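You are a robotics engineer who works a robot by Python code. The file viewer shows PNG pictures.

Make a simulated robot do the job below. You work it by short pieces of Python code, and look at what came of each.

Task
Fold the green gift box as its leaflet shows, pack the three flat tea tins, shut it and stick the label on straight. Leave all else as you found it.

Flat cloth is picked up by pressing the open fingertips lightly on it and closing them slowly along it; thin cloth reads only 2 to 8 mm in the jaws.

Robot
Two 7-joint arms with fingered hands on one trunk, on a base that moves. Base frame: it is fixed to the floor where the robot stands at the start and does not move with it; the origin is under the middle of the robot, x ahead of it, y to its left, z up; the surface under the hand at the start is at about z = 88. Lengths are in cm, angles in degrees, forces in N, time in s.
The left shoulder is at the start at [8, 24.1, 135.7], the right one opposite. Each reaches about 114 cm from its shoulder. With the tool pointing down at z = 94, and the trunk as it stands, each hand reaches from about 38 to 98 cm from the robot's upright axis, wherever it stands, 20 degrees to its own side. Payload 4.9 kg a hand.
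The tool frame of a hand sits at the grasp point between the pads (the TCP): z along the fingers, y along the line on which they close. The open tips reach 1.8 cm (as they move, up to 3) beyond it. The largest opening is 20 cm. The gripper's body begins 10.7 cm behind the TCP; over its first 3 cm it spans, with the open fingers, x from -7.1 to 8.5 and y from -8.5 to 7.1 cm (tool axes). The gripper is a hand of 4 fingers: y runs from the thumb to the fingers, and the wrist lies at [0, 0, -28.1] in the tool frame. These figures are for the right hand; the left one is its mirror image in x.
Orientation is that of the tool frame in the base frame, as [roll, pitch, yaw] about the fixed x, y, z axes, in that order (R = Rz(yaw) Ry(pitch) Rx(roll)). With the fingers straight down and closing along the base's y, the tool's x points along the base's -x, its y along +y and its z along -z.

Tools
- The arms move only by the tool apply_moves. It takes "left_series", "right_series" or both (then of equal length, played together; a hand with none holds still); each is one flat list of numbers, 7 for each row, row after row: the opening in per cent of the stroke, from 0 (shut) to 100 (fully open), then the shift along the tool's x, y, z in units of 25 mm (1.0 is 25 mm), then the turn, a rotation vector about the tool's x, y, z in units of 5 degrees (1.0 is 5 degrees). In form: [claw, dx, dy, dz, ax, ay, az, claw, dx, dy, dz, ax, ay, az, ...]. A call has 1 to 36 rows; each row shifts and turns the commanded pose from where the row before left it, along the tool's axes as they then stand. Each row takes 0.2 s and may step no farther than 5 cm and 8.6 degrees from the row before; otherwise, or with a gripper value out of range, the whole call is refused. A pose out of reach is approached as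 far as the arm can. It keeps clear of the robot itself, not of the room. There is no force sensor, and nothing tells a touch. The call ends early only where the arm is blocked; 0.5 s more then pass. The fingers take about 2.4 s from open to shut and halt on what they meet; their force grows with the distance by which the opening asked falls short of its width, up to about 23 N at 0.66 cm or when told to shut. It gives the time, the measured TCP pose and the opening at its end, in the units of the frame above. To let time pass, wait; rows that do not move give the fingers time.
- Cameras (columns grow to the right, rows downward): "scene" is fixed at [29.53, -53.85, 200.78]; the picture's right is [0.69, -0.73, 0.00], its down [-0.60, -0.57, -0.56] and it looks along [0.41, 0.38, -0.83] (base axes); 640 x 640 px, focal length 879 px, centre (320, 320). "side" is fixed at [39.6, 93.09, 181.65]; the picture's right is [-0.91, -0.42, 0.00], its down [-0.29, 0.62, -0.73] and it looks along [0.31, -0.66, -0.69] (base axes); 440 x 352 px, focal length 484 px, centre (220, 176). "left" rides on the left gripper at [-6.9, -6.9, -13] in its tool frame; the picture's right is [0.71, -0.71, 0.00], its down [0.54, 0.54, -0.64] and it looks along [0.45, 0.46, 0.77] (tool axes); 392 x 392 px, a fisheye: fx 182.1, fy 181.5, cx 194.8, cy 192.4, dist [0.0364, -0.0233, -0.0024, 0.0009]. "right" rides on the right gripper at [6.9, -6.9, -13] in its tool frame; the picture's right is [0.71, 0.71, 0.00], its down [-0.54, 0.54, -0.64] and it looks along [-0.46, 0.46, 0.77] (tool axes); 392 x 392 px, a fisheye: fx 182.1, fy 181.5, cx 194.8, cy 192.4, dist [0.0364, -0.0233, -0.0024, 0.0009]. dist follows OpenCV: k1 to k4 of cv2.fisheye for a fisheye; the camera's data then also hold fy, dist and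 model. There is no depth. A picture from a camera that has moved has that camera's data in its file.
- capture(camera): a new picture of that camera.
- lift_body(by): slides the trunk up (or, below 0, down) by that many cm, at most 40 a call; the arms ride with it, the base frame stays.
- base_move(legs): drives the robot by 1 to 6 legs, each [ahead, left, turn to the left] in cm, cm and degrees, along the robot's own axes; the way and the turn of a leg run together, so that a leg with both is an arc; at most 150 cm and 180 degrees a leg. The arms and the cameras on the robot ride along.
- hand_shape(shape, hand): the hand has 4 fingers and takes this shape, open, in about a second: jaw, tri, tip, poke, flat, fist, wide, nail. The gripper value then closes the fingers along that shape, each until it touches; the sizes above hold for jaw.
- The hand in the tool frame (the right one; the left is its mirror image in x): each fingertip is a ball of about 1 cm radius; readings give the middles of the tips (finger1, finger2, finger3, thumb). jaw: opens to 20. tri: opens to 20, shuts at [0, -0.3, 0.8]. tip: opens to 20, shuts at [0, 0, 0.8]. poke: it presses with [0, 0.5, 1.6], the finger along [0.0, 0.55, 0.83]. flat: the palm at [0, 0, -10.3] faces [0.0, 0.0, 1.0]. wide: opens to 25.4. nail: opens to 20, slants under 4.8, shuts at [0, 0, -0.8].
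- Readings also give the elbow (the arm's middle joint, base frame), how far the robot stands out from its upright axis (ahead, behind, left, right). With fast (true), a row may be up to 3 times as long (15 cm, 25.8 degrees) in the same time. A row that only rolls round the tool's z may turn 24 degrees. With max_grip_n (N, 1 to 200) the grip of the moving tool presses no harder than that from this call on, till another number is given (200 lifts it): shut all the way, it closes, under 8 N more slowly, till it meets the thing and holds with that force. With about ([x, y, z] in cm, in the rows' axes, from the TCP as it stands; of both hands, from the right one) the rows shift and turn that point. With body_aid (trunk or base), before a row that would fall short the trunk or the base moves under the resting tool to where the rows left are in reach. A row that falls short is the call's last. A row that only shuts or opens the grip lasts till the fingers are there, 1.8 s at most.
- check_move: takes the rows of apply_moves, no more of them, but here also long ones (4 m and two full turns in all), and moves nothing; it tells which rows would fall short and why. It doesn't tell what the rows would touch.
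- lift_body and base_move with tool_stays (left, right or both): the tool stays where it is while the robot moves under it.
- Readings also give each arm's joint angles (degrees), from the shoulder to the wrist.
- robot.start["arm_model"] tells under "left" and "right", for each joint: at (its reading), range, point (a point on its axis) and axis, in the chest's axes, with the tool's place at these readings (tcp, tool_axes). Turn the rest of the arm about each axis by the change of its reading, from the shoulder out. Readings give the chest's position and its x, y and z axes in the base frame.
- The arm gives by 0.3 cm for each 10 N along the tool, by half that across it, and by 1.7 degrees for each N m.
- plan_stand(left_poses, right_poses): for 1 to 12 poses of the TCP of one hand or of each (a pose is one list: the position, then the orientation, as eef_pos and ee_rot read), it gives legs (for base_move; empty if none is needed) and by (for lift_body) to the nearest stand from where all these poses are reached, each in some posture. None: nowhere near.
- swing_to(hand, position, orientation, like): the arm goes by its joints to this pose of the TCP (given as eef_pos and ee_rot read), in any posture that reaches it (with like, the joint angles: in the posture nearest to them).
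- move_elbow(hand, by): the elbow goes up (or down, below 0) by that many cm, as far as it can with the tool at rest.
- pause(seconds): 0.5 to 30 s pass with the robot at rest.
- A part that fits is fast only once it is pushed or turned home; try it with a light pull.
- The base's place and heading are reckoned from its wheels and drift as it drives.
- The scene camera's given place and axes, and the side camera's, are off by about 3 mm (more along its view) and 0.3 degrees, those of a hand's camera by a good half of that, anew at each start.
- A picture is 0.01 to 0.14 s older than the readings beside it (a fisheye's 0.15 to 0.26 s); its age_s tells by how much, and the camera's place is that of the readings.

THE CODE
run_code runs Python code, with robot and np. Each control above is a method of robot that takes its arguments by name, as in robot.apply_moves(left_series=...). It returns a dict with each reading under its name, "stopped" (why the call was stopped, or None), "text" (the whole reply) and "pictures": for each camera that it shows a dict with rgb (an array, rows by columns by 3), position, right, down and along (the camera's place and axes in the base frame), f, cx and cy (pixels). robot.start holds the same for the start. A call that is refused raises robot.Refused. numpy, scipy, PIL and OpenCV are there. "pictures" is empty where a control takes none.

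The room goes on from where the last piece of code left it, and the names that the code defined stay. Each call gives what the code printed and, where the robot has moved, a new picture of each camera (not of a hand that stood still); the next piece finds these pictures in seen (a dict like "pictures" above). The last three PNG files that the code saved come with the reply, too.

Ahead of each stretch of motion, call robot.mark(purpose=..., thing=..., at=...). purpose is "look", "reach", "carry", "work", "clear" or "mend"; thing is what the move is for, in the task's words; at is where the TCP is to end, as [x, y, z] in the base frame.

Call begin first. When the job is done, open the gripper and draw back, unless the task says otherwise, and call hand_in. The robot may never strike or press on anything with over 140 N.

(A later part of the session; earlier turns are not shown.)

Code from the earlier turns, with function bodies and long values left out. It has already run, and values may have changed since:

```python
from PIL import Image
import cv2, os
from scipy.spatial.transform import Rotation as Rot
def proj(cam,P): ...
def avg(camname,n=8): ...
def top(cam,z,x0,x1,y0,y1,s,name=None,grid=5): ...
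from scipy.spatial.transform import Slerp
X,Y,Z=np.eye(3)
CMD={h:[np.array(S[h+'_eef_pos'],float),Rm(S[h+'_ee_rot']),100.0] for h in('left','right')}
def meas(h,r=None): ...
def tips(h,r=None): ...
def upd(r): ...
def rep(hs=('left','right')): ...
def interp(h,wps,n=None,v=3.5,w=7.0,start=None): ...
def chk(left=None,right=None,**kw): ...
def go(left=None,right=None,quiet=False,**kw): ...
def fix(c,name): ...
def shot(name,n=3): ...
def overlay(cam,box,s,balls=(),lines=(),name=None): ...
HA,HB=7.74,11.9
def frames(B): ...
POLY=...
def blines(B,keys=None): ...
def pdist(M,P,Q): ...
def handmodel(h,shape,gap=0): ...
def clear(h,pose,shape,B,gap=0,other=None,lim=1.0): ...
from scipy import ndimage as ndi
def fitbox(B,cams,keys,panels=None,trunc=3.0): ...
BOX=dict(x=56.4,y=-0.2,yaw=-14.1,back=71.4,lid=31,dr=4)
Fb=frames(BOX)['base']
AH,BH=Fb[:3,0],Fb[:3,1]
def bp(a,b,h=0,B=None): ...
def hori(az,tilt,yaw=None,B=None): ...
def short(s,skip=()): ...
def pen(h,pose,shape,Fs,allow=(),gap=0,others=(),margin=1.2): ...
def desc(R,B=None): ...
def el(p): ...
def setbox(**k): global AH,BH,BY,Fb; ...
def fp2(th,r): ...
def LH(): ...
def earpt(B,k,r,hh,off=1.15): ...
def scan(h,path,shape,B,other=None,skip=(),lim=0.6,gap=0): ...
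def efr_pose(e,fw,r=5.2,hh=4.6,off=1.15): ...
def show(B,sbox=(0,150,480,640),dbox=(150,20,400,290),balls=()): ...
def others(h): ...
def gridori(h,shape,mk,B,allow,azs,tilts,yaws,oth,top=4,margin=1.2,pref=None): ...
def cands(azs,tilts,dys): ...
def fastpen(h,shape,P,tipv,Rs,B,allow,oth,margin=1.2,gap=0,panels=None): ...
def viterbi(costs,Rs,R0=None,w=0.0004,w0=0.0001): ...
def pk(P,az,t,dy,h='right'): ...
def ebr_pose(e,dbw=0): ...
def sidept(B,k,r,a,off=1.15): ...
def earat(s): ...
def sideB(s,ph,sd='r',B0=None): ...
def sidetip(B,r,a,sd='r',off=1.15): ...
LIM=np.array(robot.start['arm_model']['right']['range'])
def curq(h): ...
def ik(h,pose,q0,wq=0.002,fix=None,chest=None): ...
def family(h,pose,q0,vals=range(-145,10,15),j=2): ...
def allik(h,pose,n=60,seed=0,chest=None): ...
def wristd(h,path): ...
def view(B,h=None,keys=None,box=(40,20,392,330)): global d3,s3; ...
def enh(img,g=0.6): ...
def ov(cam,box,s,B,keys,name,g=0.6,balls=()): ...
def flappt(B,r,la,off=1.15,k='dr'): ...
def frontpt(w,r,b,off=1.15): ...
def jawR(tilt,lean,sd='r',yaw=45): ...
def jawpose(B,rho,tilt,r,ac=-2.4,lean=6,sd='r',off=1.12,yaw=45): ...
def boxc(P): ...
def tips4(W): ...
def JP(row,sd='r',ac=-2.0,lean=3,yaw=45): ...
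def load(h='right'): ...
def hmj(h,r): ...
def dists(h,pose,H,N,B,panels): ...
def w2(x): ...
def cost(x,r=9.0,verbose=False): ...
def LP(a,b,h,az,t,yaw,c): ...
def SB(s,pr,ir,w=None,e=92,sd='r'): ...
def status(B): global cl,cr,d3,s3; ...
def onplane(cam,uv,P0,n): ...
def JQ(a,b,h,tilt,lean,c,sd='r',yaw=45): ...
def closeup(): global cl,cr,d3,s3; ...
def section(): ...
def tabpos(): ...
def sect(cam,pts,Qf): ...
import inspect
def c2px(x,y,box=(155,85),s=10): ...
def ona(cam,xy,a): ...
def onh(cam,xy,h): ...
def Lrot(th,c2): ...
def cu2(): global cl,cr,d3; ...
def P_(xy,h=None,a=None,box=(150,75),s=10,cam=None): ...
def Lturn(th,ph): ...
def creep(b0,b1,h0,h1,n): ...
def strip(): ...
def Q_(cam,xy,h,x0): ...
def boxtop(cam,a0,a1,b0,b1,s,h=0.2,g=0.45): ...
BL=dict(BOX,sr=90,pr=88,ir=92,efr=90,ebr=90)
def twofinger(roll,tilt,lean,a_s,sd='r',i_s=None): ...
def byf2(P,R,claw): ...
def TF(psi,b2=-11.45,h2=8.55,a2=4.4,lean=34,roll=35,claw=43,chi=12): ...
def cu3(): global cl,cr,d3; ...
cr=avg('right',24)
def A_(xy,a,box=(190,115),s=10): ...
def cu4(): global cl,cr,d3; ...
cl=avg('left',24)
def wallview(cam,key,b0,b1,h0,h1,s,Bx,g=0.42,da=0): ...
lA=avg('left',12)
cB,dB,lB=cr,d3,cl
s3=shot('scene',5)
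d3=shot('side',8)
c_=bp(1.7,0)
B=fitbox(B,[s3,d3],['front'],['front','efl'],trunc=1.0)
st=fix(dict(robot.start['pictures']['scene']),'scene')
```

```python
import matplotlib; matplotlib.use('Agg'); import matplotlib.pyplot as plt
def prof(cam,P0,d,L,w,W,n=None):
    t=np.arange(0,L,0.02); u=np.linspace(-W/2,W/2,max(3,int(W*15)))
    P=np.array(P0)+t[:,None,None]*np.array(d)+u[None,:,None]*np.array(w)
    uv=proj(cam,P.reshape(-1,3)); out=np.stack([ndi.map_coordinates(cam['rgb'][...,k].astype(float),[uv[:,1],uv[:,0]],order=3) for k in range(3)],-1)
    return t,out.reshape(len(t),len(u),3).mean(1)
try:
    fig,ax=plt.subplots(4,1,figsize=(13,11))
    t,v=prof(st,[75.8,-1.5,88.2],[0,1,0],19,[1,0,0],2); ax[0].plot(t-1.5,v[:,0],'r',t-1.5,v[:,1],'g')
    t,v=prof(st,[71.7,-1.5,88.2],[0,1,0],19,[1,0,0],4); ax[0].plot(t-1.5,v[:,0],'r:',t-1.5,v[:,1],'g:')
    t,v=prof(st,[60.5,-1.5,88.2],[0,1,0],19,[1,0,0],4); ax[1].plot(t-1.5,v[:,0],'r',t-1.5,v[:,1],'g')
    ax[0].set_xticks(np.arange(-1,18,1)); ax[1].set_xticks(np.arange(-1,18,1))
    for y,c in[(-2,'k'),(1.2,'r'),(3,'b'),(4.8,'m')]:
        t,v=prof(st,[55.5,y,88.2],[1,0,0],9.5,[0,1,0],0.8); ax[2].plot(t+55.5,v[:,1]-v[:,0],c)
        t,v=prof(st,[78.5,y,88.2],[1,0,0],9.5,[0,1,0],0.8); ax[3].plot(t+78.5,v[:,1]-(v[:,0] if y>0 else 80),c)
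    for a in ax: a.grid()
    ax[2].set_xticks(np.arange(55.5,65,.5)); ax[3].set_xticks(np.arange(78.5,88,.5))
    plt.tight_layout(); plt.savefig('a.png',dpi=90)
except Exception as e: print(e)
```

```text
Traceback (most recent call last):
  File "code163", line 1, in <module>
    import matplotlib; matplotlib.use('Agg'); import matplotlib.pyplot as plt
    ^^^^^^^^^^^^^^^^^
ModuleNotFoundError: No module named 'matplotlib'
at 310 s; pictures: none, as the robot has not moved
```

```python
def prof(cam,P0,d,L,w,W,n=None):
    t=np.arange(0,L,0.02); u=np.linspace(-W/2,W/2,max(3,int(W*15)))
    P=np.array(P0)+t[:,None,None]*np.array(d)+u[None,:,None]*np.array(w)
    uv=proj(cam,P.reshape(-1,3)); out=np.stack([ndi.map_coordinates(cam['rgb'][...,k].astype(float),[uv[:,1],uv[:,0]],order=3) for k in range(3)],-1)
    return t,out.reshape(len(t),len(u),3).mean(1)
def plot(curves,x0,x1,y0,y1,W=1400,H=280,step=1):
    im=np.full((H,W,3),255,np.uint8)
    for x in np.arange(np.ceil(x0/step)*step,x1,step):
        c=int((x-x0)/(x1-x0)*W); cv2.line(im,(c,0),(c,H),(200,200,200),1); cv2.putText(im,f'{x:g}',(c+2,H-4),0,0.4,(0,0,0),1)
    for x,y,col in curves:
        P=np.c_[(x-x0)/(x1-x0)*W,H-(y-y0)/(y1-y0)*H]; cv2.polylines(im,[np.round(P*16).astype(np.int32)],False,col,1,cv2.LINE_AA,4)
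    return im
ims=[]
t,v=prof(st,[75.8,-1.5,88.2],[0,1,0],19,[1,0,0],2); t2,v2=prof(st,[71.7,-1.5,88.2],[0,1,0],19,[1,0,0],4); t3,v3=prof(st,[60.5,-1.5,88.2],[0,1,0],19,[1,0,0],4)
ims.append(plot([(t-1.5,v[:,0],(255,0,0)),(t-1.5,v[:,1],(0,160,0)),(t2-1.5,v2[:,1],(0,0,255)),(t3-1.5,v3[:,1],(0,0,0))],-1.5,17.5,40,220,H=420,step=0.5))
for x0 in(55.5,78.5):
    cs=[]
    for y,c in[(-2,(0,0,0)),(1.2,(255,0,0)),(3,(0,0,255)),(4.8,(200,0,200))]:
        t,v=prof(st,[x0,y,88.2],[1,0,0],9.5,[0,1,0],0.8); cs.append((t+x0,v[:,1],c))
    ims.append(plot(cs,x0,x0+9.5,60,190,step=0.5))
Image.fromarray(np.vstack(ims)).save('a.png')
```

```text
at 310 s; pictures: a.png
```

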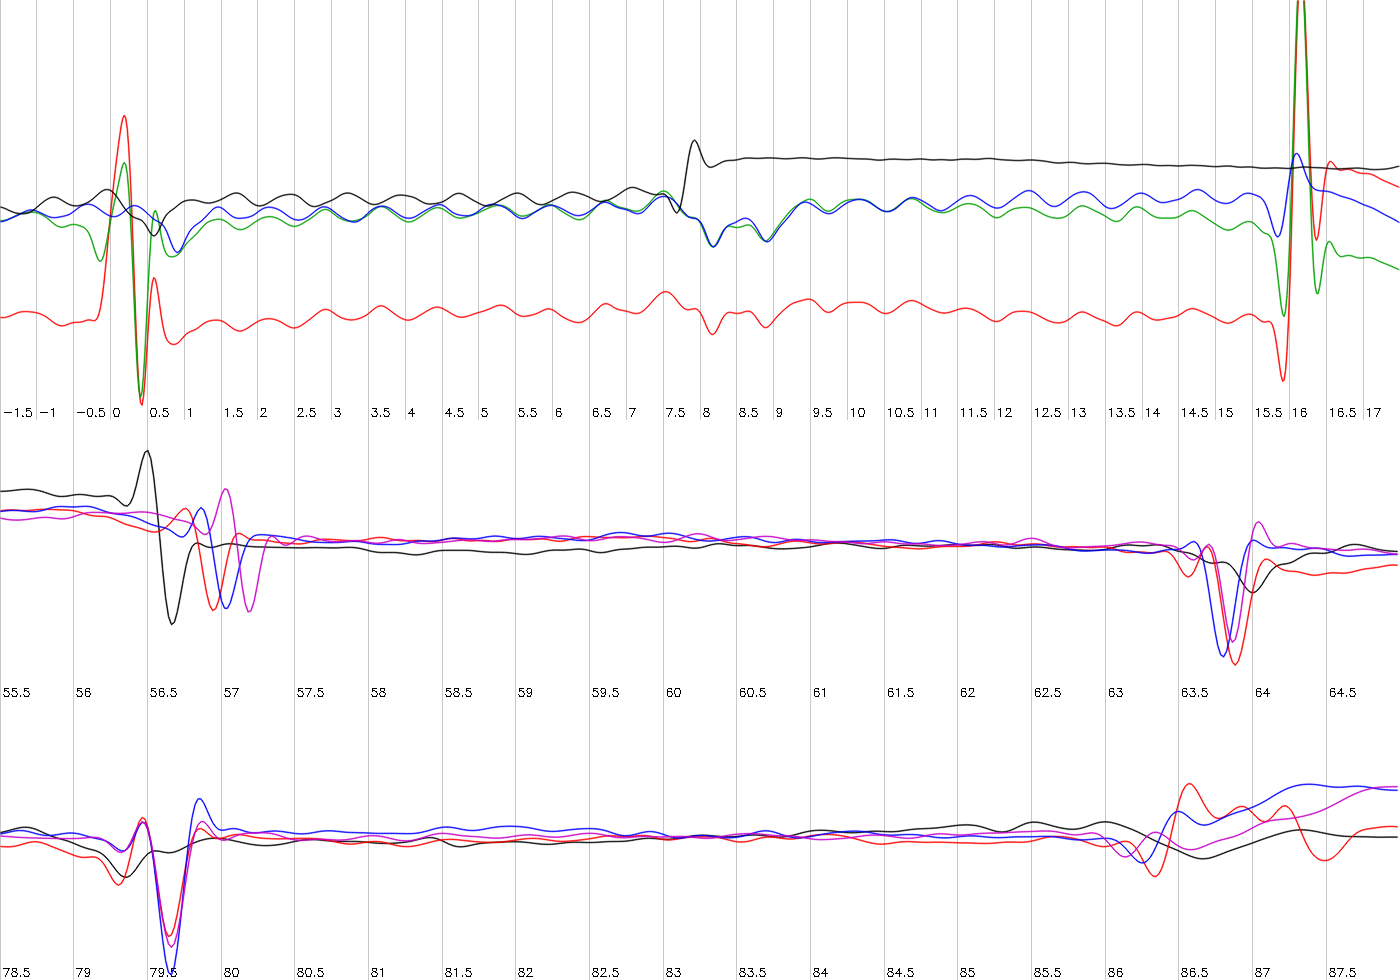

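```python
for k,v in dict(sr=7.28,sl=7.28).items(): pass
src=inspect.getsource(frames).replace('7.38','7.28').replace('0.77','0.72').replace('7.33','7.3'); exec(src)
for s_ in 'lr':
    POLY['s'+s_]=[(0,-7.68),(7.28,-7.68),(7.28,7.68),(0,7.68)]; POLY['p'+s_]=[(0,-7.3),(0.72,-7.3),(0.72,7.3),(0,7.3)]; POLY['i'+s_]=[(0,-7.3),(7.08,-7.1),(7.08,7.1),(0,7.3)]
for k in('efl','efr','ebl','ebr'):
    sg=np.sign(POLY[k][1][1]); POLY[k]=[(0,sg*0.3),(6.75,sg*0.3),(7.2,sg*0.8),(7.2,sg*5.6),(4.8,sg*6.78),(0,sg*7.05)]
    if sg<0: POLY[k]=POLY[k][::-1]
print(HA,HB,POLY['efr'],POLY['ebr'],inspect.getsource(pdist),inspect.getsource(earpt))
s3=shot('scene',16)
ov(s3,(245,375,325,470),11,B,None,'a.png',0.5); ov(s3,(100,255,210,400),7.5,B,None,'b.png',0.5);
```

```text
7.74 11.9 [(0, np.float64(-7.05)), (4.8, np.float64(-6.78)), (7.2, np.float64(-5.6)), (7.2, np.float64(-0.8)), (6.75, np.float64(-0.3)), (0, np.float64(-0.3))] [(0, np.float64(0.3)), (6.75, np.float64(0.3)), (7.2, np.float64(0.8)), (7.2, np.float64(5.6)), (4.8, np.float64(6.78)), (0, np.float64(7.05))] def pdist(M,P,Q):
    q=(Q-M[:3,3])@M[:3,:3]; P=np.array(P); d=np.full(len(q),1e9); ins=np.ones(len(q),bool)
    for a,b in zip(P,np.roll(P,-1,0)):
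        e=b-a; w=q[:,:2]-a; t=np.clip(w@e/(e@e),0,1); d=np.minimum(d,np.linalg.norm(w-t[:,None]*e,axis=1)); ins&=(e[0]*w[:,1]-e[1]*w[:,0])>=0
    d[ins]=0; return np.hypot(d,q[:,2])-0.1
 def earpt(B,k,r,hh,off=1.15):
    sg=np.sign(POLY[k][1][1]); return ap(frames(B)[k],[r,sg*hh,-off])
at 310 s; pictures: a.png, b.png
```

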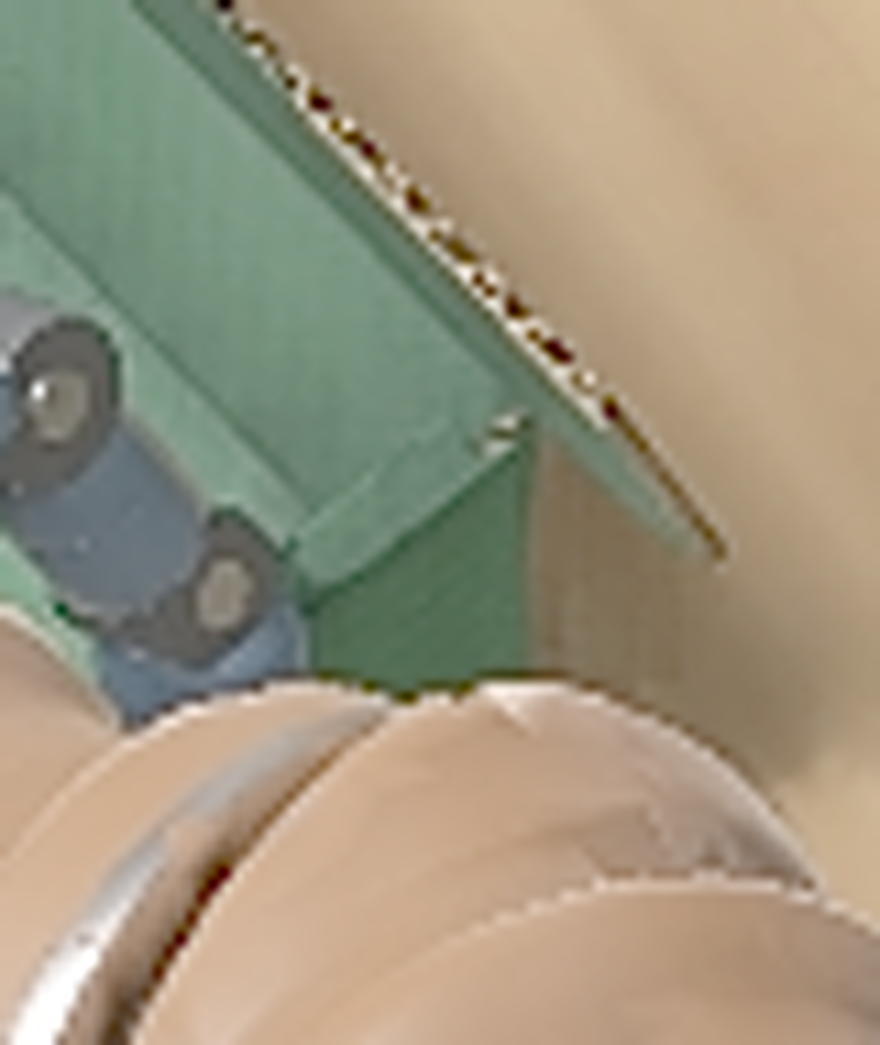

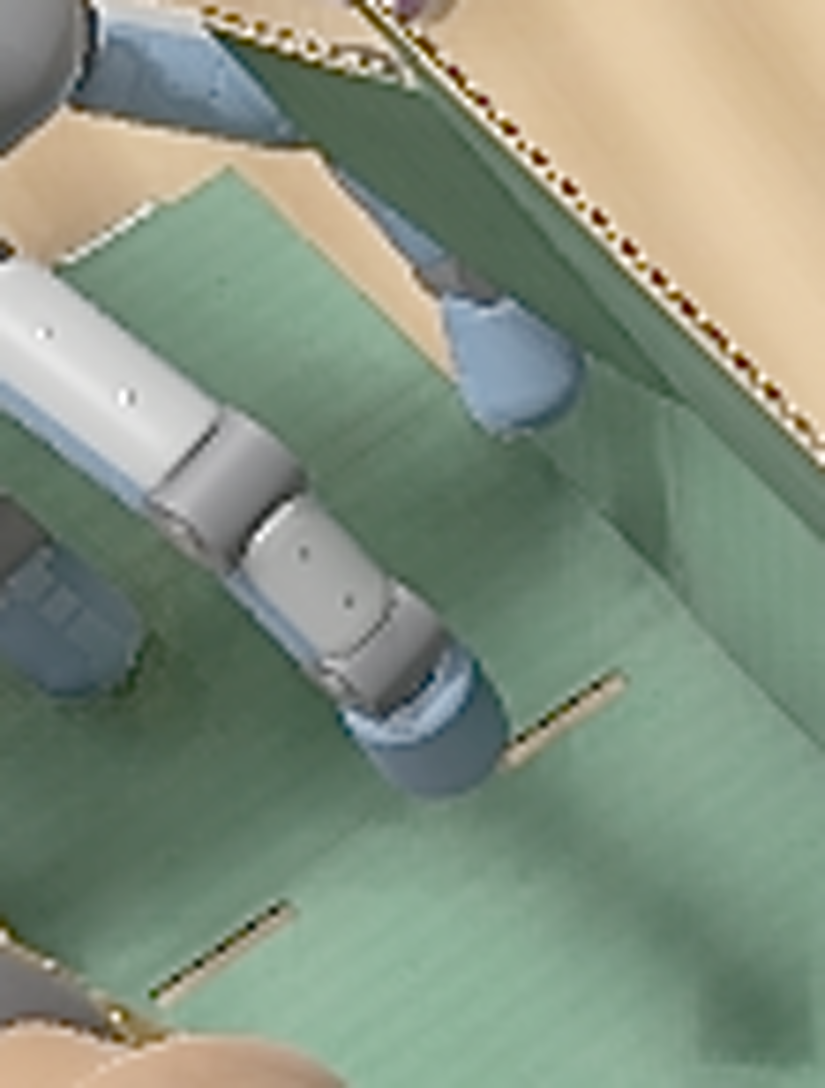

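```python
HA=7.68; HB=11.87
def W_(xy,z,box,s,cam=None): 
    cam=cam or s3; return onplane(cam,(box[0]+xy[0]/s-.5,box[1]+xy[1]/s-.5),[0,0,z],Z)
A1=[W_(p,88.2,(245,375),11) for p in[(0,190),(300,500)]]+[W_(p,88.2,(100,255),7.5) for p in[(690,605),(820,748)]]
A2=[W_(p,95.4,(245,375),11) for p in[(130,0),(510,385)]]+[W_(p,95.4,(100,255),7.5) for p in[(690,405),(820,538)]]
print(np.round(A1,2),np.round(A2,2))
k1=np.polyfit([p[1] for p in A1],[p[0] for p in A1],1); k2=np.polyfit([p[1] for p in A2],[p[0] for p in A2],1); print(k1,k2,np.degrees(np.arctan(k1[0])),np.degrees(np.arctan((k2[1]-k1[1])/7.3)))
sl_=[W_(p,88.2,(100,255),7.5) for p in[(622,677),(505,765),(292,907),(152,1000)]]; print(np.round(sl_,2))
print('outer back top',W_((535,440),95.4,(245,375),11).round(2))
```

```text
[[68.41 -3.02 88.2 ]
 [67.87 -9.19 88.2 ]
 [69.74  9.95 88.2 ]
 [69.23  5.51 88.2 ]] [[ 68.95  -5.5   95.4 ]
 [ 68.31 -12.8   95.4 ]
 [ 70.29   9.31  95.4 ]
 [ 69.91   5.19  95.4 ]]
[ 0.1  68.73] [ 0.09 69.45] 5.557654898134511 5.612024245643605
[[67.64  9.66 88.2 ]
 [64.64  9.8  88.2 ]
 [59.58 10.38 88.2 ]
 [56.34 10.75 88.2 ]]
outer back top [ 67.97 -13.56  95.4 ]
at 310 s; pictures: none, as the robot has not moved
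```

```python
setbox(x=60.9,y=-1.0,yaw=-5.6,front=85,back=84.5,lid=19,sr=90,pr=68,ir=92,efr=90,ebr=90)
B=dict(BOX); d3=shot('side',8)
B=fitbox(B,[s3,d3],['lid'],['tuck','dr'],trunc=1.5); B=fitbox(B,[s3,d3],['dl'],['dl'],trunc=1.5); print(B['lid'],B['dl']); setbox(lid=B['lid'],dl=B['dl'])
show(B,(0,230,330,560),(200,70,400,290))
overlay(dict(cr,rgb=enh(cr['rgb'],.42)),(170,70,290,230),7,balls=tips('right'),lines=blines(B,['sr','pr','ir','front','back']),name='c.png')
print([boxc(t).round(2) for t in tips('right')],[boxc(t).round(2) for t in tips('left')],desc(CMD['left'][1]))
print(clear('left',[*meas('left'),69],'jaw',B,gap=13.8,lim=1.5))
```

```text
21.7 17.86
[array([ -3.45, -10.  ,   3.37]), array([  2.35, -12.5 ,   7.55]), array([ -0.89, -19.14,   8.03]), array([ -6.7 , -16.72,   3.94])] [array([-9.06, 10.76,  5.1 ]), array([-0.61,  6.47, 10.73]), array([ 6.14, 14.21,  6.79]), array([-2.17, 18.45,  1.17])] [-70.  42. -79.]
f1/front:0.2 f1_tip/front:-0.2 f1/efl:0.1 f1_tip/efl:-0.1 f3_tip/ebl:0.9 f3/dl:0.1 f3_tip/dl:0.6 body/dl:1.3 th_tip/sl:-0.1 th_tip/pl:0.0 th_tip/il:0.5 th_tip/table:0.1
at 310 s; pictures: a.png, b.png, c.png
```

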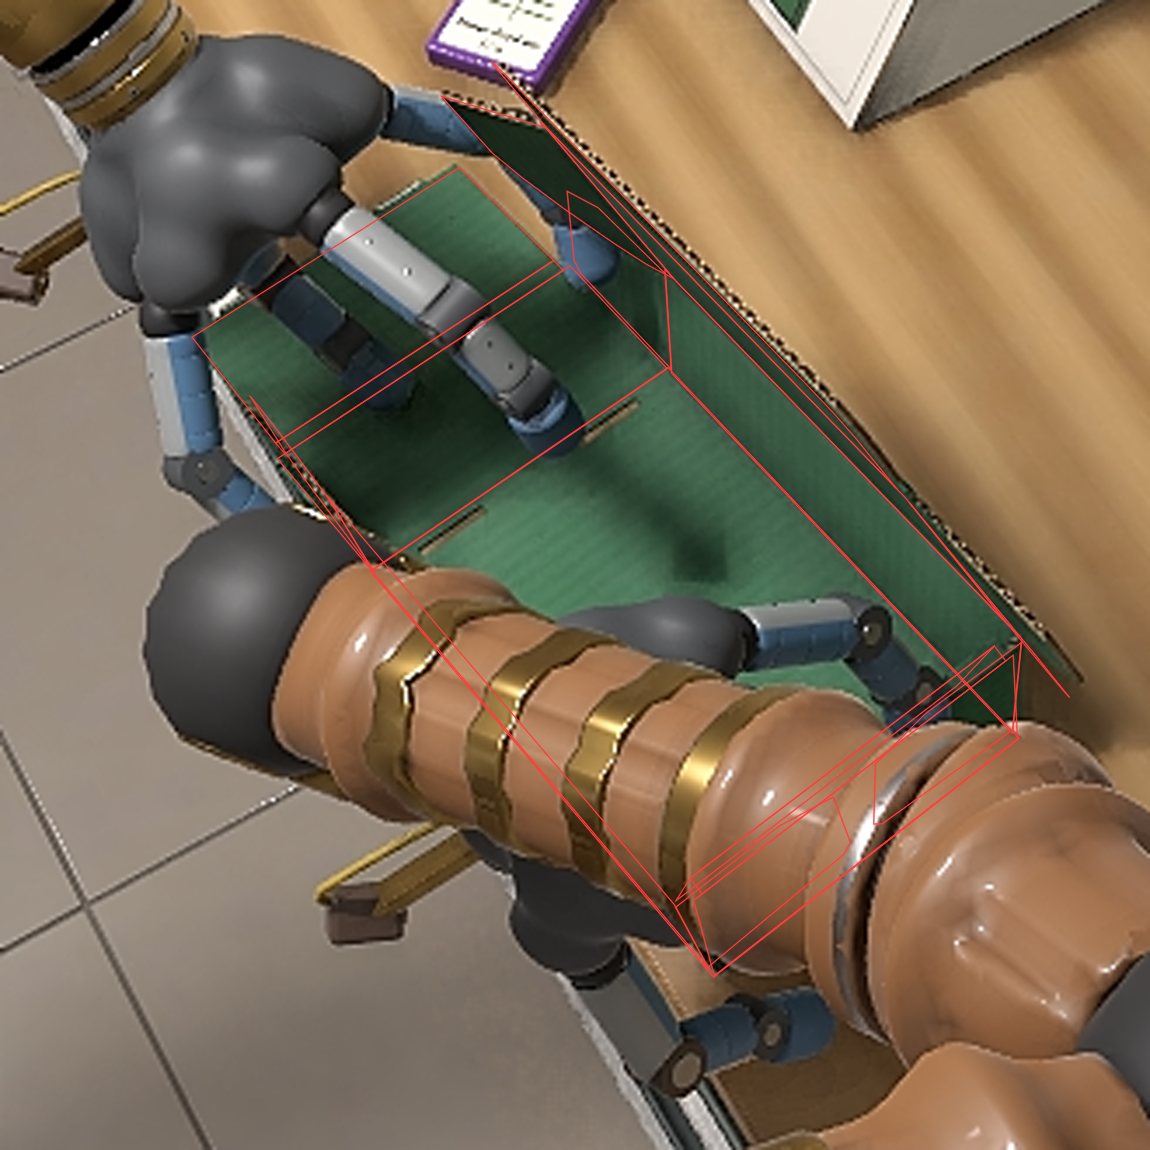

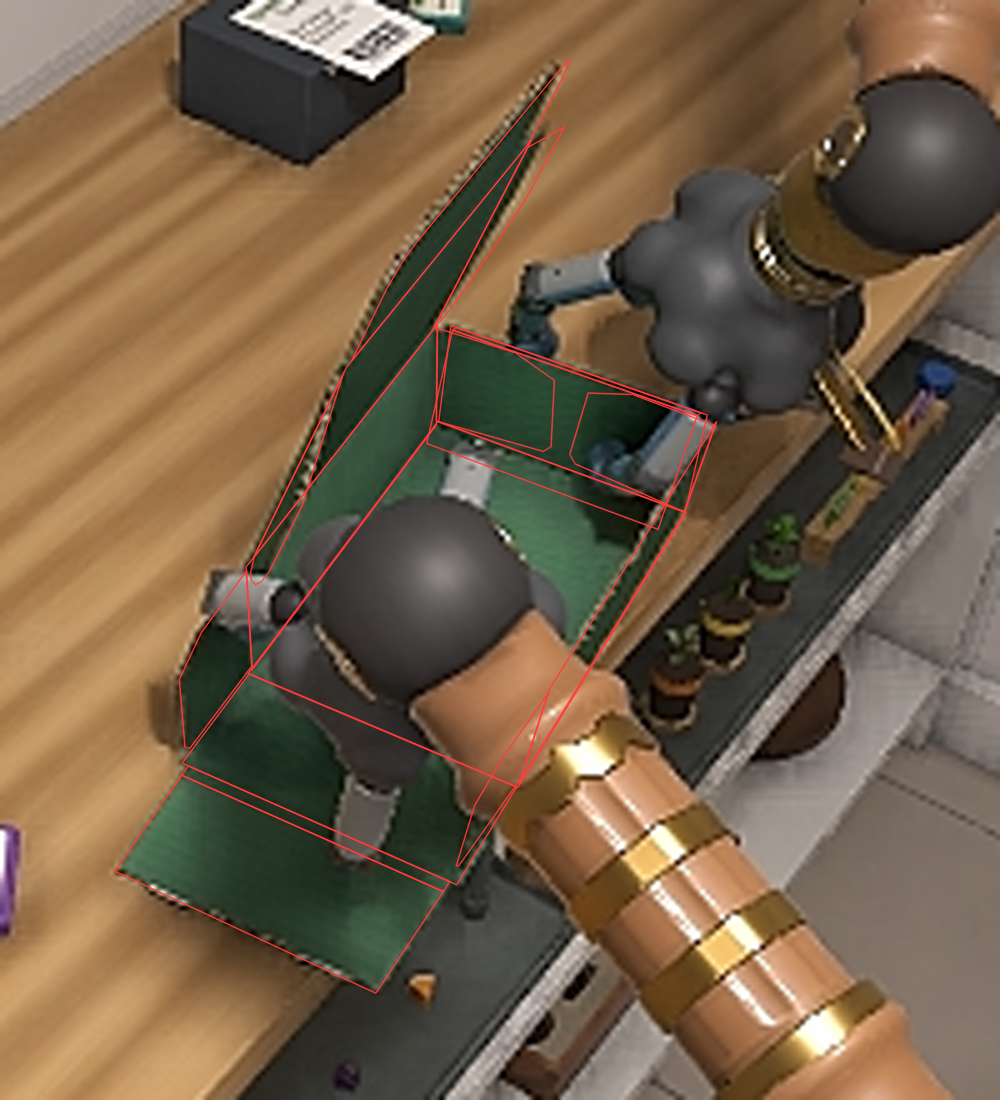

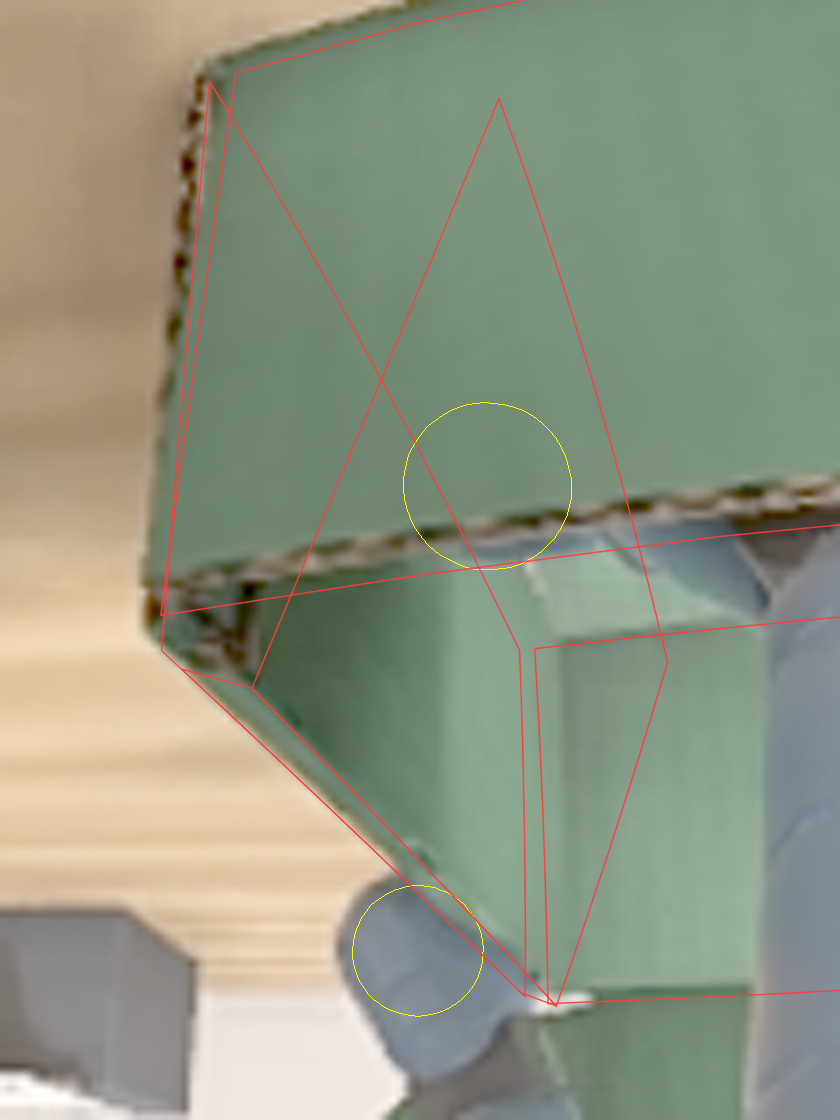

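```python
BU=dict(BOX,front=90,back=90,lid=21,dl=17,pr=80,ir=100,ebl=0,efl=3); FU=frames(BU); FN=frames(BOX)
def CQ(a1,b,h2,claw=30,tilt=-6,lean=-8,sd='r'):
    R=jawR(tilt,lean,sd,45); W=[np.zeros(3),R,claw]; t=(tips4(W))@Fb[:3,:3]
    sg=1 if sd=='r' else -1; inn=np.argsort(-sg*t[:,1])[:2]; i1,i2=inn[np.argsort(t[inn,0])]
    return [bp(a1-t[i1,0],b-t[i2,1],h2-t[i2,2]),R,claw]
W=CQ(-8.85,-10.0,1.25); print([boxc(t).round(2).tolist() for t in tips4(W)]); print(short(clear('right',W,'jaw',BU,gap=6,lim=1.0),('/e',)))
def BQ(a3,b3,az,t,roll,claw,hth=1.2):
    R=hori(az,t,az+roll); W=[np.zeros(3),R,claw]; T4=tips4(W)@Fb[:3,:3]
    return [bp(a3-T4[0,0],b3-T4[0,1],hth-T4[3,2]),R,claw]
print(np.round(tips4([np.zeros(3),hori(-90,46,-90),50])@Fb[:3,:3],1))
res=[]
for az in(-110,-100,-90,-80,-70):
  for t in(35,42,50,58):
    for roll in(-20,-10,0,10,20):
      for claw in(30,40,50,60):
        W=BQ(8.8,10.7,az,t,roll,claw); T4=[boxc(x) for x in tips4(W)]
        if not 3.5<T4[0][2]<6.6 or T4[3][0]>5.8: continue
        c=sum(pen('left',W,'jaw',[F_],[('f3_tip','back'),('f3_tip','ebl'),('th_tip','sl'),('th_tip','table'),('th_tip','base'),('th_tip','pl')],gap=claw*0.2,margin=1.0) for F_ in(FU,))
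        res.append((round(c,2),az,t,roll,claw,T4[0].round(1).tolist(),T4[3].round(1).tolist()))
res.sort(key=lambda r:r[0])
for r in res[:14]: print(r)
```

```text
[[-8.85, -10.0, 1.94], [-3.25, -10.0, 1.15], [-3.17, -15.63, 1.74], [-8.77, -15.63, 2.52]]
f2_tip/base:0.0 f1/front:-0.5 f1_tip/front:-0.2 body/lid:0.5 neck/tuck:-0.9 wrist/tuck:-1.9 body/dr:0.3 f1/sr:1.0 f2/sr:0.8 f2_tip/sr:0.7 f1/ir:0.6 f1_tip/ir:0.8 f2/ir:0.1 f2_tip/ir:0.0 f2_tip/table:0.2 f3_tip/table:0.8
[[ 6.  -0.6 -0.6]
 [-0.  -4.8  3.7]
 [-6.  -0.6 -0.6]
 [ 0.   3.6 -4.9]]
(np.float64(8.4), -80, 58, -20, 40, [8.8, 10.7, 6.5], [5.3, 13.5, 1.1])
(np.float64(11.9), -90, 42, -10, 60, [8.8, 10.7, 6.5], [3.1, 16.7, 1.1])
(np.float64(12.72), -100, 42, -10, 60, [8.8, 10.7, 6.5], [4.3, 17.6, 1.1])
(np.float64(14.2), -110, 35, -10, 60, [8.8, 10.7, 5.8], [5.7, 18.9, 1.1])
(np.float64(14.37), -100, 35, -10, 60, [8.8, 10.7, 5.8], [4.4, 18.2, 1.1])
(np.float64(14.42), -90, 42, -20, 50, [8.8, 10.7, 6.2], [5.2, 16.4, 1.1])
(np.float64(14.58), -90, 35, -20, 60, [8.8, 10.7, 6.2], [4.6, 18.0, 1.1])
(np.float64(14.74), -70, 58, -20, 40, [8.8, 10.7, 6.5], [4.8, 12.9, 1.1])
(np.float64(14.78), -110, 42, -10, 60, [8.8, 10.7, 6.5], [5.5, 18.3, 1.1])
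(np.float64(15.33), -80, 50, -20, 40, [8.8, 10.7, 6.0], [5.1, 14.2, 1.1])
(np.float64(15.53), -110, 50, 0, 50, [8.8, 10.7, 5.7], [4.5, 16.4, 1.1])
(np.float64(15.81), -70, 58, -20, 30, [8.8, 10.7, 5.4], [5.6, 12.4, 1.1])
(np.float64(15.92), -80, 58, -10, 40, [8.8, 10.7, 6.0], [4.3, 13.0, 1.1])
(np.float64(16.18), -110, 42, 0, 60, [8.8, 10.7, 5.8], [4.0, 18.0, 1.1])
at 310 s; pictures: none, as the robot has not moved
```

```python
for r in res[:3]:
    W=BQ(8.8,10.7,*r[1:5]); print(r,short(clear('left',W,'jaw',BU,gap=r[4]*.2,lim=0.6),('th_tip','f3_tip/back')))
res=[]
for az in(-130,-115,-100,-85,-70):
  for t in(40,50,60,70,80):
    for roll in(-45,-30,-15,0,15,30,45):
      for claw in(20,35,50,65,80):
        W=BQ(8.8,10.8,az,t,roll,claw); T4=[boxc(x) for x in tips4(W)]
        if not 3.0<T4[0][2]<7.2 or T4[3][0]>5.9 or min(x[2] for x in T4)<1.05: continue
        c=pen('left',W,'jaw',[FU],[('f3_tip','back'),('f3_tip','ebl'),('th_tip','sl'),('th_tip','table'),('th_tip','base'),('th_tip','pl'),('th_tip','il')],gap=claw*0.2,margin=0.7)
        res.append((round(c,2),az,t,roll,claw,T4[0].round(1).tolist(),T4[3].round(1).tolist()))
res.sort(key=lambda r:r[0])
for r in res[:10]:
    W=BQ(8.8,10.8,*r[1:5]); print(r,short(clear('left',W,'jaw',BU,gap=r[4]*.2,lim=0.5),('th_tip','f3_tip/back')))
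```

```text
(np.float64(8.4), -80, 58, -20, 40, [8.8, 10.7, 6.5], [5.3, 13.5, 1.1]) f3/back:0.3 f3_tip/lid:0.1 f3/ebl:-0.1 f3_tip/ebl:-0.2 f2/dl:0.2 f3/dl:0.2 f3_tip/dl:0.2 body/dl:0.1
(np.float64(11.9), -90, 42, -10, 60, [8.8, 10.7, 6.5], [3.1, 16.7, 1.1]) f3/back:0.5 f3_tip/lid:0.1 f3/ebl:0.5 f3_tip/ebl:0.0 f2/dl:0.1 f3/dl:0.6 f3_tip/dl:0.2 body/dl:-1.2 neck/dl:0.2
(np.float64(12.72), -100, 42, -10, 60, [8.8, 10.7, 6.5], [4.3, 17.6, 1.1]) f3_tip/lid:0.2 f3_tip/ebl:0.1 f2/dl:-0.9 f3_tip/dl:0.3 body/dl:-0.7
(np.float64(2.36), -100, 40, 0, 80, [8.8, 10.8, 6.9], [1.1, 19.2, 1.1]) f3_tip/lid:0.0 f1_tip/efl:0.2 f3_tip/ebl:0.2 f2/dl:0.3 f3_tip/dl:0.2 body/dl:0.1 neck/dl:0.4
(np.float64(2.46), -130, 80, 30, 80, [8.8, 10.8, 4.3], [-0.3, 19.1, 1.1]) f2_tip/lid:-0.3 f3_tip/ebl:0.2 f2_tip/dl:-0.3 th/il:0.2 th/table:0.4
(np.float64(3.13), -100, 80, 30, 80, [8.8, 10.8, 4.3], [-3.2, 13.5, 1.1]) f2/lid:0.5 f2_tip/lid:-0.2 f3/ebl:0.3 f3_tip/ebl:0.1 f2/dl:0.4 f2_tip/dl:0.2 th/sl:0.2 th/table:0.4
(np.float64(3.84), -100, 40, -15, 65, [8.8, 10.8, 7.0], [4.8, 18.7, 1.1]) f3_tip/lid:0.0 f3_tip/ebl:0.2 f2/dl:-0.4 f3_tip/dl:0.2 body/dl:-0.4
(np.float64(4.07), -115, 80, 30, 80, [8.8, 10.8, 4.3], [-2.1, 16.5, 1.1]) f2_tip/lid:-0.4 f3_tip/ebl:0.2 f2_tip/dl:-0.3 th/sl:0.2 th/pl:0.3 th/il:0.4 th/table:0.4
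(np.float64(5.79), -85, 50, -15, 50, [8.8, 10.8, 6.7], [4.2, 15.1, 1.1]) f3_tip/lid:0.1 f3/ebl:0.4 f3_tip/ebl:-0.1 f2/dl:-0.1 f3/dl:0.5 f3_tip/dl:0.2 body/dl:-1.1
(np.float64(5.96), -115, 40, 0, 80, [8.8, 10.8, 6.9], [3.6, 20.9, 1.1]) f3_tip/lid:0.0 f1_tip/efl:-0.1 f3_tip/ebl:0.2 f2/dl:-0.7 f3_tip/dl:0.2
(np.float64(6.16), -85, 50, 0, 65, [8.8, 10.8, 6.8], [0.9, 14.9, 1.1]) f1/front:0.5 f1_tip/front:0.3 f3_tip/lid:0.0 f3/ebl:0.5 f3_tip/ebl:-0.0 f2/dl:-0.2 f3_tip/dl:0.2 body/dl:-0.7 neck/dl:0.5
(np.float64(6.57), -130, 70, 15, 65, [8.8, 10.8, 6.1], [2.9, 18.1, 1.1]) f3_tip/ebl:0.2 f2/dl:-0.7 f2_tip/dl:-1.0
(np.float64(7.17), -130, 70, 15, 80, [8.8, 10.8, 7.1], [1.8, 19.6, 1.1]) f3_tip/lid:0.0 f3_tip/ebl:0.2 f2/dl:-0.8 f2_tip/dl:-0.9 f3_tip/dl:0.2
at 310 s; pictures: none, as the robot has not moved
```

```python
def SQ(b3,az,t,roll,hth=1.2,half=8.72):
    R=hori(az,t,az+roll); u=(R@np.array([1.,0,0]))@Fb[:3,:3]; r=half/abs(u[0]); return BQ(half,b3,az,t,roll,(r-1)*10,hth)
res=[]
for az in range(-120,-69,5):
  for t in range(28,56,3):
    for roll in range(-20,41,5):
      for b3 in(11.0,11.5):
        W=SQ(b3,az,t,roll); T4=[boxc(x) for x in tips4(W)]
        if W[2]>92 or not 3.0<T4[0][2]<6.7 or not 2.5<T4[2][2]<6.9 or T4[2][1]>11.8 or T4[3][0]>5.9: continue
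        c=pen('left',W,'jaw',[FU],[('f3_tip','back'),('f3_tip','ebl'),('f3_tip','lid'),('f3_tip','dl'),('f1_tip','front'),('f1_tip','efl'),('th_tip','sl'),('th_tip','table'),('th_tip','base'),('th_tip','pl'),('th_tip','il')],gap=round(W[2]*0.2),margin=0.5)
        res.append((round(c,2),b3,az,t,roll,round(W[2]),T4[0].round(1).tolist(),T4[2].round(1).tolist(),T4[3].round(1).tolist()))
res.sort(key=lambda r:r[0]); print(len(res))
for r in res[:6]:
    W=SQ(*r[1:5]); print(r,short(clear('left',W,'jaw',BU,gap=W[2]*.2,lim=0.5),('th_tip','f3_tip/back')))
for lid_,dl_ in[(21,0),(10,17),(10,0),(5,10)]:
    W=SQ(*res[0][1:5]); print(lid_,dl_,short(clear('left',W,'jaw',dict(BU,lid=lid_,dl=dl_),gap=W[2]*.2,lim=0.5),('th_tip','f3_tip/back')))
```

```text
194
(np.float64(3.73), 11.5, -90, 37, 0, 77, [8.7, 11.5, 6.3], [-8.7, 11.5, 6.3], [0.0, 18.5, 1.1]) f1_tip/front:-0.1 f3_tip/lid:0.4 f1_tip/efl:-0.1 f3/ebl:0.5 f3_tip/ebl:-0.1 f3_tip/dl:0.4 body/dl:-0.9 neck/dl:-0.4
(np.float64(5.31), 11.5, -85, 37, 0, 78, [8.7, 11.5, 6.4], [-8.7, 10.0, 6.4], [-0.6, 17.7, 1.1]) f1/front:0.3 f1_tip/front:-0.1 f3_tip/lid:0.4 f1/efl:0.5 f1_tip/efl:0.3 f3/ebl:0.4 f3_tip/ebl:-0.2 f3_tip/dl:0.4 body/dl:-1.3 neck/dl:-0.6
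(np.float64(6.26), 11.0, -90, 37, 0, 77, [8.7, 11.0, 6.3], [-8.7, 11.0, 6.3], [0.0, 18.0, 1.1]) f1/front:0.5 f1_tip/front:-0.1 f3/back:0.5 f3_tip/lid:0.1 f1/efl:0.5 f1_tip/efl:-0.1 f3/ebl:0.4 f3_tip/ebl:-0.1 f3_tip/dl:0.2 body/dl:-1.1 neck/dl:-0.8
(np.float64(6.35), 11.5, -90, 37, 5, 78, [8.7, 11.5, 5.9], [-8.7, 10.3, 6.8], [-0.8, 17.9, 1.1]) f1_tip/front:-0.1 f1_tip/efl:0.2 f3/ebl:0.1 f3_tip/ebl:-0.1 body/dl:-0.9 neck/dl:-0.9
(np.float64(6.83), 11.5, -80, 37, 0, 79, [8.7, 11.5, 6.4], [-8.7, 8.4, 6.4], [-1.2, 16.9, 1.1]) f1/front:0.4 f1_tip/front:-0.1 f3_tip/lid:0.4 f3/ebl:0.4 f3_tip/ebl:-0.2 f3/dl:0.4 f3_tip/dl:0.3 body/dl:-1.6 neck/dl:-0.4
(np.float64(7.39), 11.5, -85, 34, -5, 77, [8.7, 11.5, 6.4], [-8.7, 11.2, 5.5], [0.1, 18.6, 1.1]) f1/front:0.3 f1_tip/front:-0.1 f3_tip/lid:0.4 f1/efl:0.1 f1_tip/efl:-0.1 f3/ebl:0.5 f3_tip/ebl:-0.1 f3_tip/dl:0.3 body/dl:-1.6 neck/dl:-0.6
21 0 f1_tip/front:-0.1 f3_tip/lid:0.4 f1_tip/efl:-0.1 f3/ebl:0.5 f3_tip/ebl:-0.1 f3/dl:0.1 f3_tip/dl:0.1 body/dl:-1.6
10 17 f1_tip/front:-0.1 f3_tip/lid:0.4 f1_tip/efl:-0.1 f3/ebl:0.5 f3_tip/ebl:-0.1 f3_tip/dl:0.4 body/dl:-1.5
10 0 f1_tip/front:-0.1 f3_tip/lid:0.4 f1_tip/efl:-0.1 f3/ebl:0.5 f3_tip/ebl:-0.1 f3/dl:-0.9 f3_tip/dl:0.0 body/dl:-1.3
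5 10 f1_tip/front:-0.1 f3_tip/lid:0.4 f1_tip/efl:-0.1 f3/ebl:0.5 f3_tip/ebl:-0.1 f3/dl:-0.6 f3_tip/dl:0.2 body/dl:-1.4
at 310 s; pictures: none, as the robot has not moved
```

```python
src=inspect.getsource(handmodel).replace("        else: pr=ik(","        elif shape=='wide' and gap>20: rt=1+gap/2; zt=-10.7+np.sqrt(12.75**2-(rt-5.5)**2); pr=[(5.5+(rt-5.5)*s,-10.7+(zt+10.7)*s) for s in(0,.48,.8,1)]\n        else: pr=ik(")
exec(src)
def wtips(W):
    r=1+W[2]*0.127; z=min(0.8,-10.7+np.sqrt(12.75**2-(r-5.5)**2)); return W[0]+np.array([[r,0,z],[0,r,z],[-r,0,z],[0,-r,z]])@W[1].T
def WQ(b,h,t,roll,claw,a=0,az=-90):
    R=hori(az,t,az+roll); W=[np.zeros(3),R,claw]; T4=wtips(W); i=np.argsort(T4[:,2])[:2]
    return [bp(a,b,h)-T4[i].mean(0),R,claw]
for t in(60,70,80):
  for roll in(45,-45):
    W=WQ(11.2,4.4,t,roll,89); print(t,roll,[boxc(x).round(1).tolist() for x in wtips(W)],'cam',boxc(W[0]+W[1]@np.array([-6.9,-6.9,-13])).round(1))
    print('   ',clear('left',W,'wide',dict(BU,ebl=40,efl=40),gap=22.6,lim=0.8))
    q,e=ik('left',W,curq('left')); print('   ',q.round(0),round(e,2),np.degrees(Rot.from_matrix(W[1]@CMD['left'][1].T).magnitude()).round(0))
print(LIM)
```

```text
60 45 [[8.7, 11.2, 4.3], [8.7, 2.5, 19.4], [-8.7, 2.5, 19.4], [-8.7, 11.2, 4.3]] cam [-9.8 18.2 18.4]
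    th/front:-0.3 th_tip/front:-0.5 f3/back:-0.3 f3_tip/back:-0.5 f3/lid:0.8 th/efl:-0.6 th_tip/efl:-0.5 f3/ebl:-0.6 f3_tip/ebl:-0.5 f3/dl:-0.7 body/dl:0.5 neck/dl:-1.7
    [ 58.  35. -77.  94. -89.  80. 154.] 0.0 47.0
60 -45 [[8.7, 2.5, 19.4], [-8.7, 2.5, 19.4], [-8.7, 11.2, 4.3], [8.7, 11.2, 4.3]] cam [-0.  23.1  9.9]
    f1/front:-0.3 f1_tip/front:-0.5 th/back:-0.3 th_tip/back:-0.5 th/lid:0.8 f1/efl:-0.6 f1_tip/efl:-0.5 th/ebl:-0.6 th_tip/ebl:-0.5 th/dl:-0.7 body/dl:0.5 neck/dl:-1.7
    [ 58.  35. -76.  94. -89.  81.  64.] 0.0 54.0
70 45 [[8.7, 11.2, 4.3], [8.7, 5.2, 20.6], [-8.7, 5.2, 20.6], [-8.7, 11.2, 4.3]] cam [-9.8 20.5 16.9]
    th/front:0.0 th_tip/front:-0.4 f3/back:0.0 f3_tip/back:-0.4 th/efl:-0.4 th_tip/efl:-0.4 f3/ebl:-0.4 f3_tip/ebl:-0.4 f3/dl:0.2 neck/dl:0.2
    [ 59.  33. -75.  88. -80.  81. 146.] 0.0 53.0
70 -45 [[8.7, 5.2, 20.6], [-8.7, 5.2, 20.6], [-8.7, 11.2, 4.3], [8.7, 11.2, 4.3]] cam [-0.  23.9  7.8]
    f1/front:0.0 f1_tip/front:-0.4 th/back:0.0 th_tip/back:-0.4 f1/efl:-0.4 f1_tip/efl:-0.4 th/ebl:-0.4 th_tip/ebl:-0.4 th/dl:0.2 neck/dl:0.2
    [ 58.  31. -72.  88. -82.  83.  56.] 0.0 57.0
80 45 [[8.7, 11.2, 4.3], [8.7, 8.2, 21.4], [-8.7, 8.2, 21.4], [-8.7, 11.2, 4.3]] cam [-9.8 22.6 15.1]
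    th/front:0.3 th_tip/front:-0.4 f3/back:0.3 f3_tip/back:-0.4 th/efl:-0.2 th_tip/efl:-0.4 f3/ebl:-0.2 f3_tip/ebl:-0.4
    [ 59.  31. -72.  82. -71.  84. 138.] 0.0 59.0
80 -45 [[8.7, 8.2, 21.4], [-8.7, 8.2, 21.4], [-8.7, 11.2, 4.3], [8.7, 11.2, 4.3]] cam [-0.  24.3  5.5]
    f1/front:0.3 f1_tip/front:-0.4 th/back:0.3 th_tip/back:-0.4 f1/efl:-0.2 f1_tip/efl:-0.4 th/ebl:-0.2 th_tip/ebl:-0.4
    [ 57.  28. -67.  82. -74.  87.  49.] 0.0 62.0
[[-107.  107.]
 [ -66.  124.]
 [-147.  147.]
 [   2.  147.]
 [-164.  164.]
 [-115.  115.]
 [-172.  172.]]
at 310 s; pictures: none, as the robot has not moved
```

```python
pm,Rm_=meas('left'); p,R,c=CMD['left']
WP=WQ(21.5,4.8,78,-45,100); WP[2]=72
sl=Slerp([0,1],Rot.from_matrix([R,WP[1]]))
wps=[(pm+BH*1.2+Z*1.0-AH*0.3,R,69),(pm+BH*5+Z*3.6-AH*0.3,sl(0.18).as_matrix(),70),(pm+BH*8+Z*6.5,sl(0.6).as_matrix(),72),WP]
Lp=interp('left',wps,v=2.6,w=6.5); print(len(Lp),boxc(pm).round(1),boxc(WP[0]).round(1))
scan('left',Lp,'jaw',BOX,other=('right',CMD['right'],'jaw',8.6),lim=0.6,gap=None)
print('wide',clear('left',WP,'wide',BOX,gap=25.4,lim=2))
adv=[WQ(b,4.6,78,-45,100) for b in np.linspace(21.5,11.3,6)]
scan('left',adv,'wide',BOX,other=('right',CMD['right'],'jaw',8.6),lim=0.6,gap=25.4)
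r=chk(left=Lp+adv)
```

```text
13 [-1.6 13.   6.6] [-0.  18.6 14. ]
0 [60.5 12.5 94.7] f1/front:0.3 f1_tip/front:-0.4 f1/efl:-0.1 f1_tip/efl:-0.3 th_tip/sl:-0.2 th_tip/pl:-0.0 th_tip/il:0.5 th_tip/table:-0.0
1 [60.4 14.  96.3] f1_tip/front:0.5 f1_tip/efl:0.1
2 [60.6 16.1 97.6] f1_tip/efl:0.5
wide 
1 [ 62.5  15.5 101.9] th_tip/ebl:0.5
2 [ 62.3  13.4 101.9] f1/efl:-0.4 f1_tip/efl:-0.0 th/ebl:-0.6 th_tip/ebl:-0.5
3 [ 62.1  11.4 101.9] f1/efl:-0.9 f1_tip/efl:-0.1 th/ebl:-1.0 th_tip/ebl:-0.5
4 [ 61.9   9.4 101.9] f1/efl:-1.2 f1_tip/efl:-0.3 th/ebl:-1.1 th_tip/ebl:-0.5
5 [ 61.7   7.3 101.9] f1/front:0.2 f1_tip/front:-0.0 th/back:0.1 th_tip/back:-0.0 f1/efl:-1.3 f1_tip/efl:-0.4 th/ebl:-1.1 th_tip/ebl:-0.5 th/dl:0.3
every row is in reach
left fingertips at the last pose, as now bent (base frame): [[56.1, 8.2, 96.3], [55.9, 5.8, 107.2], [66.9, 4.7, 107.2], [67.0, 7.0, 96.5]]
at 310 s; pictures: scene, side
```

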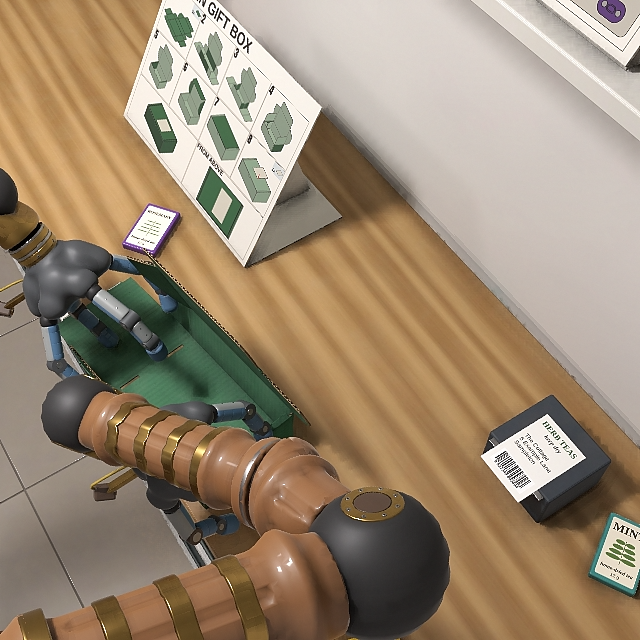

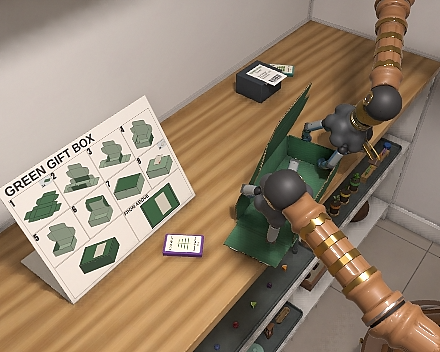

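```python
robot.mark(purpose='mend',thing='front and back walls, to hold both upright',at=[float(v) for v in WP[0]])
go(left=Lp)
upd(robot.hand_shape(shape='wide',hand='left')); CMD['left'][2]=100; rep()
print([boxc(t).round(2) for t in tips('left')],[boxc(t).round(2) for t in tips('right')])
s3=shot('scene',4); d3=shot('side',6); cl=avg('left',6)
B=fitbox(dict(BOX),[s3,d3],['x','y','yaw'],['il','sl'],trunc=1.0)
B=fitbox(B,[s3,d3],['back'],['ebl','back'],trunc=1.0); B=fitbox(B,[s3,d3],['lid'],['tuck','dr'],trunc=1.5); B=fitbox(B,[s3,d3],['front'],['front','efl'],trunc=1.0); print(B)
show(B,(0,180,330,560),(170,70,400,330))
overlay(dict(cl,rgb=enh(cl['rgb'],.5)),(40,30,350,300),3.6,lines=blines(B,['front','back','efl','ebl','ir','dl','sl']),name='c.png');
```

```text
t 313.3 stopped None
left jaw p [ 62.54  17.43 102.24] err [-0.17 -0.05  0.16] rerr [-0.08  0.3   0.09] gap 14.38 q [64.4, 36.0, -72.9, 80.7, -67.8, 89.7, 47.4] elb [23.49, 46.87, 109.95]
   tips tool [[-8.09, -0.03, 0.96], [-0.04, 8.09, 0.78], [8.22, -0.02, 0.79], [-0.02, -8.19, 0.91]]
   tips base [[56.86, 18.22, 96.45], [56.66, 16.05, 107.68], [68.18, 14.91, 107.72], [68.29, 17.18, 96.34]]
t 314.2 stopped None
left wide p [ 62.56  17.46 102.25] err [-0.15 -0.02  0.17] rerr [0.09 0.35 0.12] gap 22.13 q [64.3, 36.1, -72.9, 80.5, -67.8, 89.6, 47.4] elb [23.49, 46.87, 109.95]
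   tips tool [[-13.61, -0.06, -0.74], [0.03, 13.6, -0.83], [13.59, -0.02, -0.75], [0.0, -12.96, -0.61]]
   tips base [[53.23, 21.11, 93.01], [52.95, 17.17, 111.91], [72.08, 15.27, 111.73], [71.87, 19.09, 93.36]]
right jaw p [ 56.93 -14.61  94.43] err [-0.01  0.18  0.2 ] rerr [ 0.26  0.08 -0.01] gap 8.56 q [28.4, 82.0, -125.7, 121.9, 40.8, -91.9, 91.0] elb [48.19, -42.3, 137.38]
   tips tool [[5.2, -0.03, 0.78], [0.01, 5.29, 0.79], [-5.21, 0.05, 0.83], [0.02, -5.33, 0.79]]
   tips base [[56.39, -10.29, 91.48], [61.94, -13.11, 95.54], [58.2, -19.47, 96.05], [52.58, -16.62, 91.98]]
[array([-9.79, 21.25,  4.91]), array([-9.68, 17.31, 23.81]), array([ 9.54, 17.28, 23.63]), array([ 8.95, 21.06,  5.26])] [array([-3.58, -9.69,  3.38]), array([  2.22, -11.95,   7.44]), array([ -0.88, -18.64,   7.95]), array([ -6.76, -16.36,   3.88])]
{'x': 60.18, 'y': -0.5, 'yaw': -0.72, 'back': 80.95, 'lid': 27.48, 'dr': 4, 'front': 84.79, 'efr': 90, 'ebr': 90, 'sr': 90, 'pr': 68, 'ir': 92, 'dl': 17.86, 'efl': 3}
at 314 s; pictures: scene, right, left, side, a.png, b.png, c.png
```

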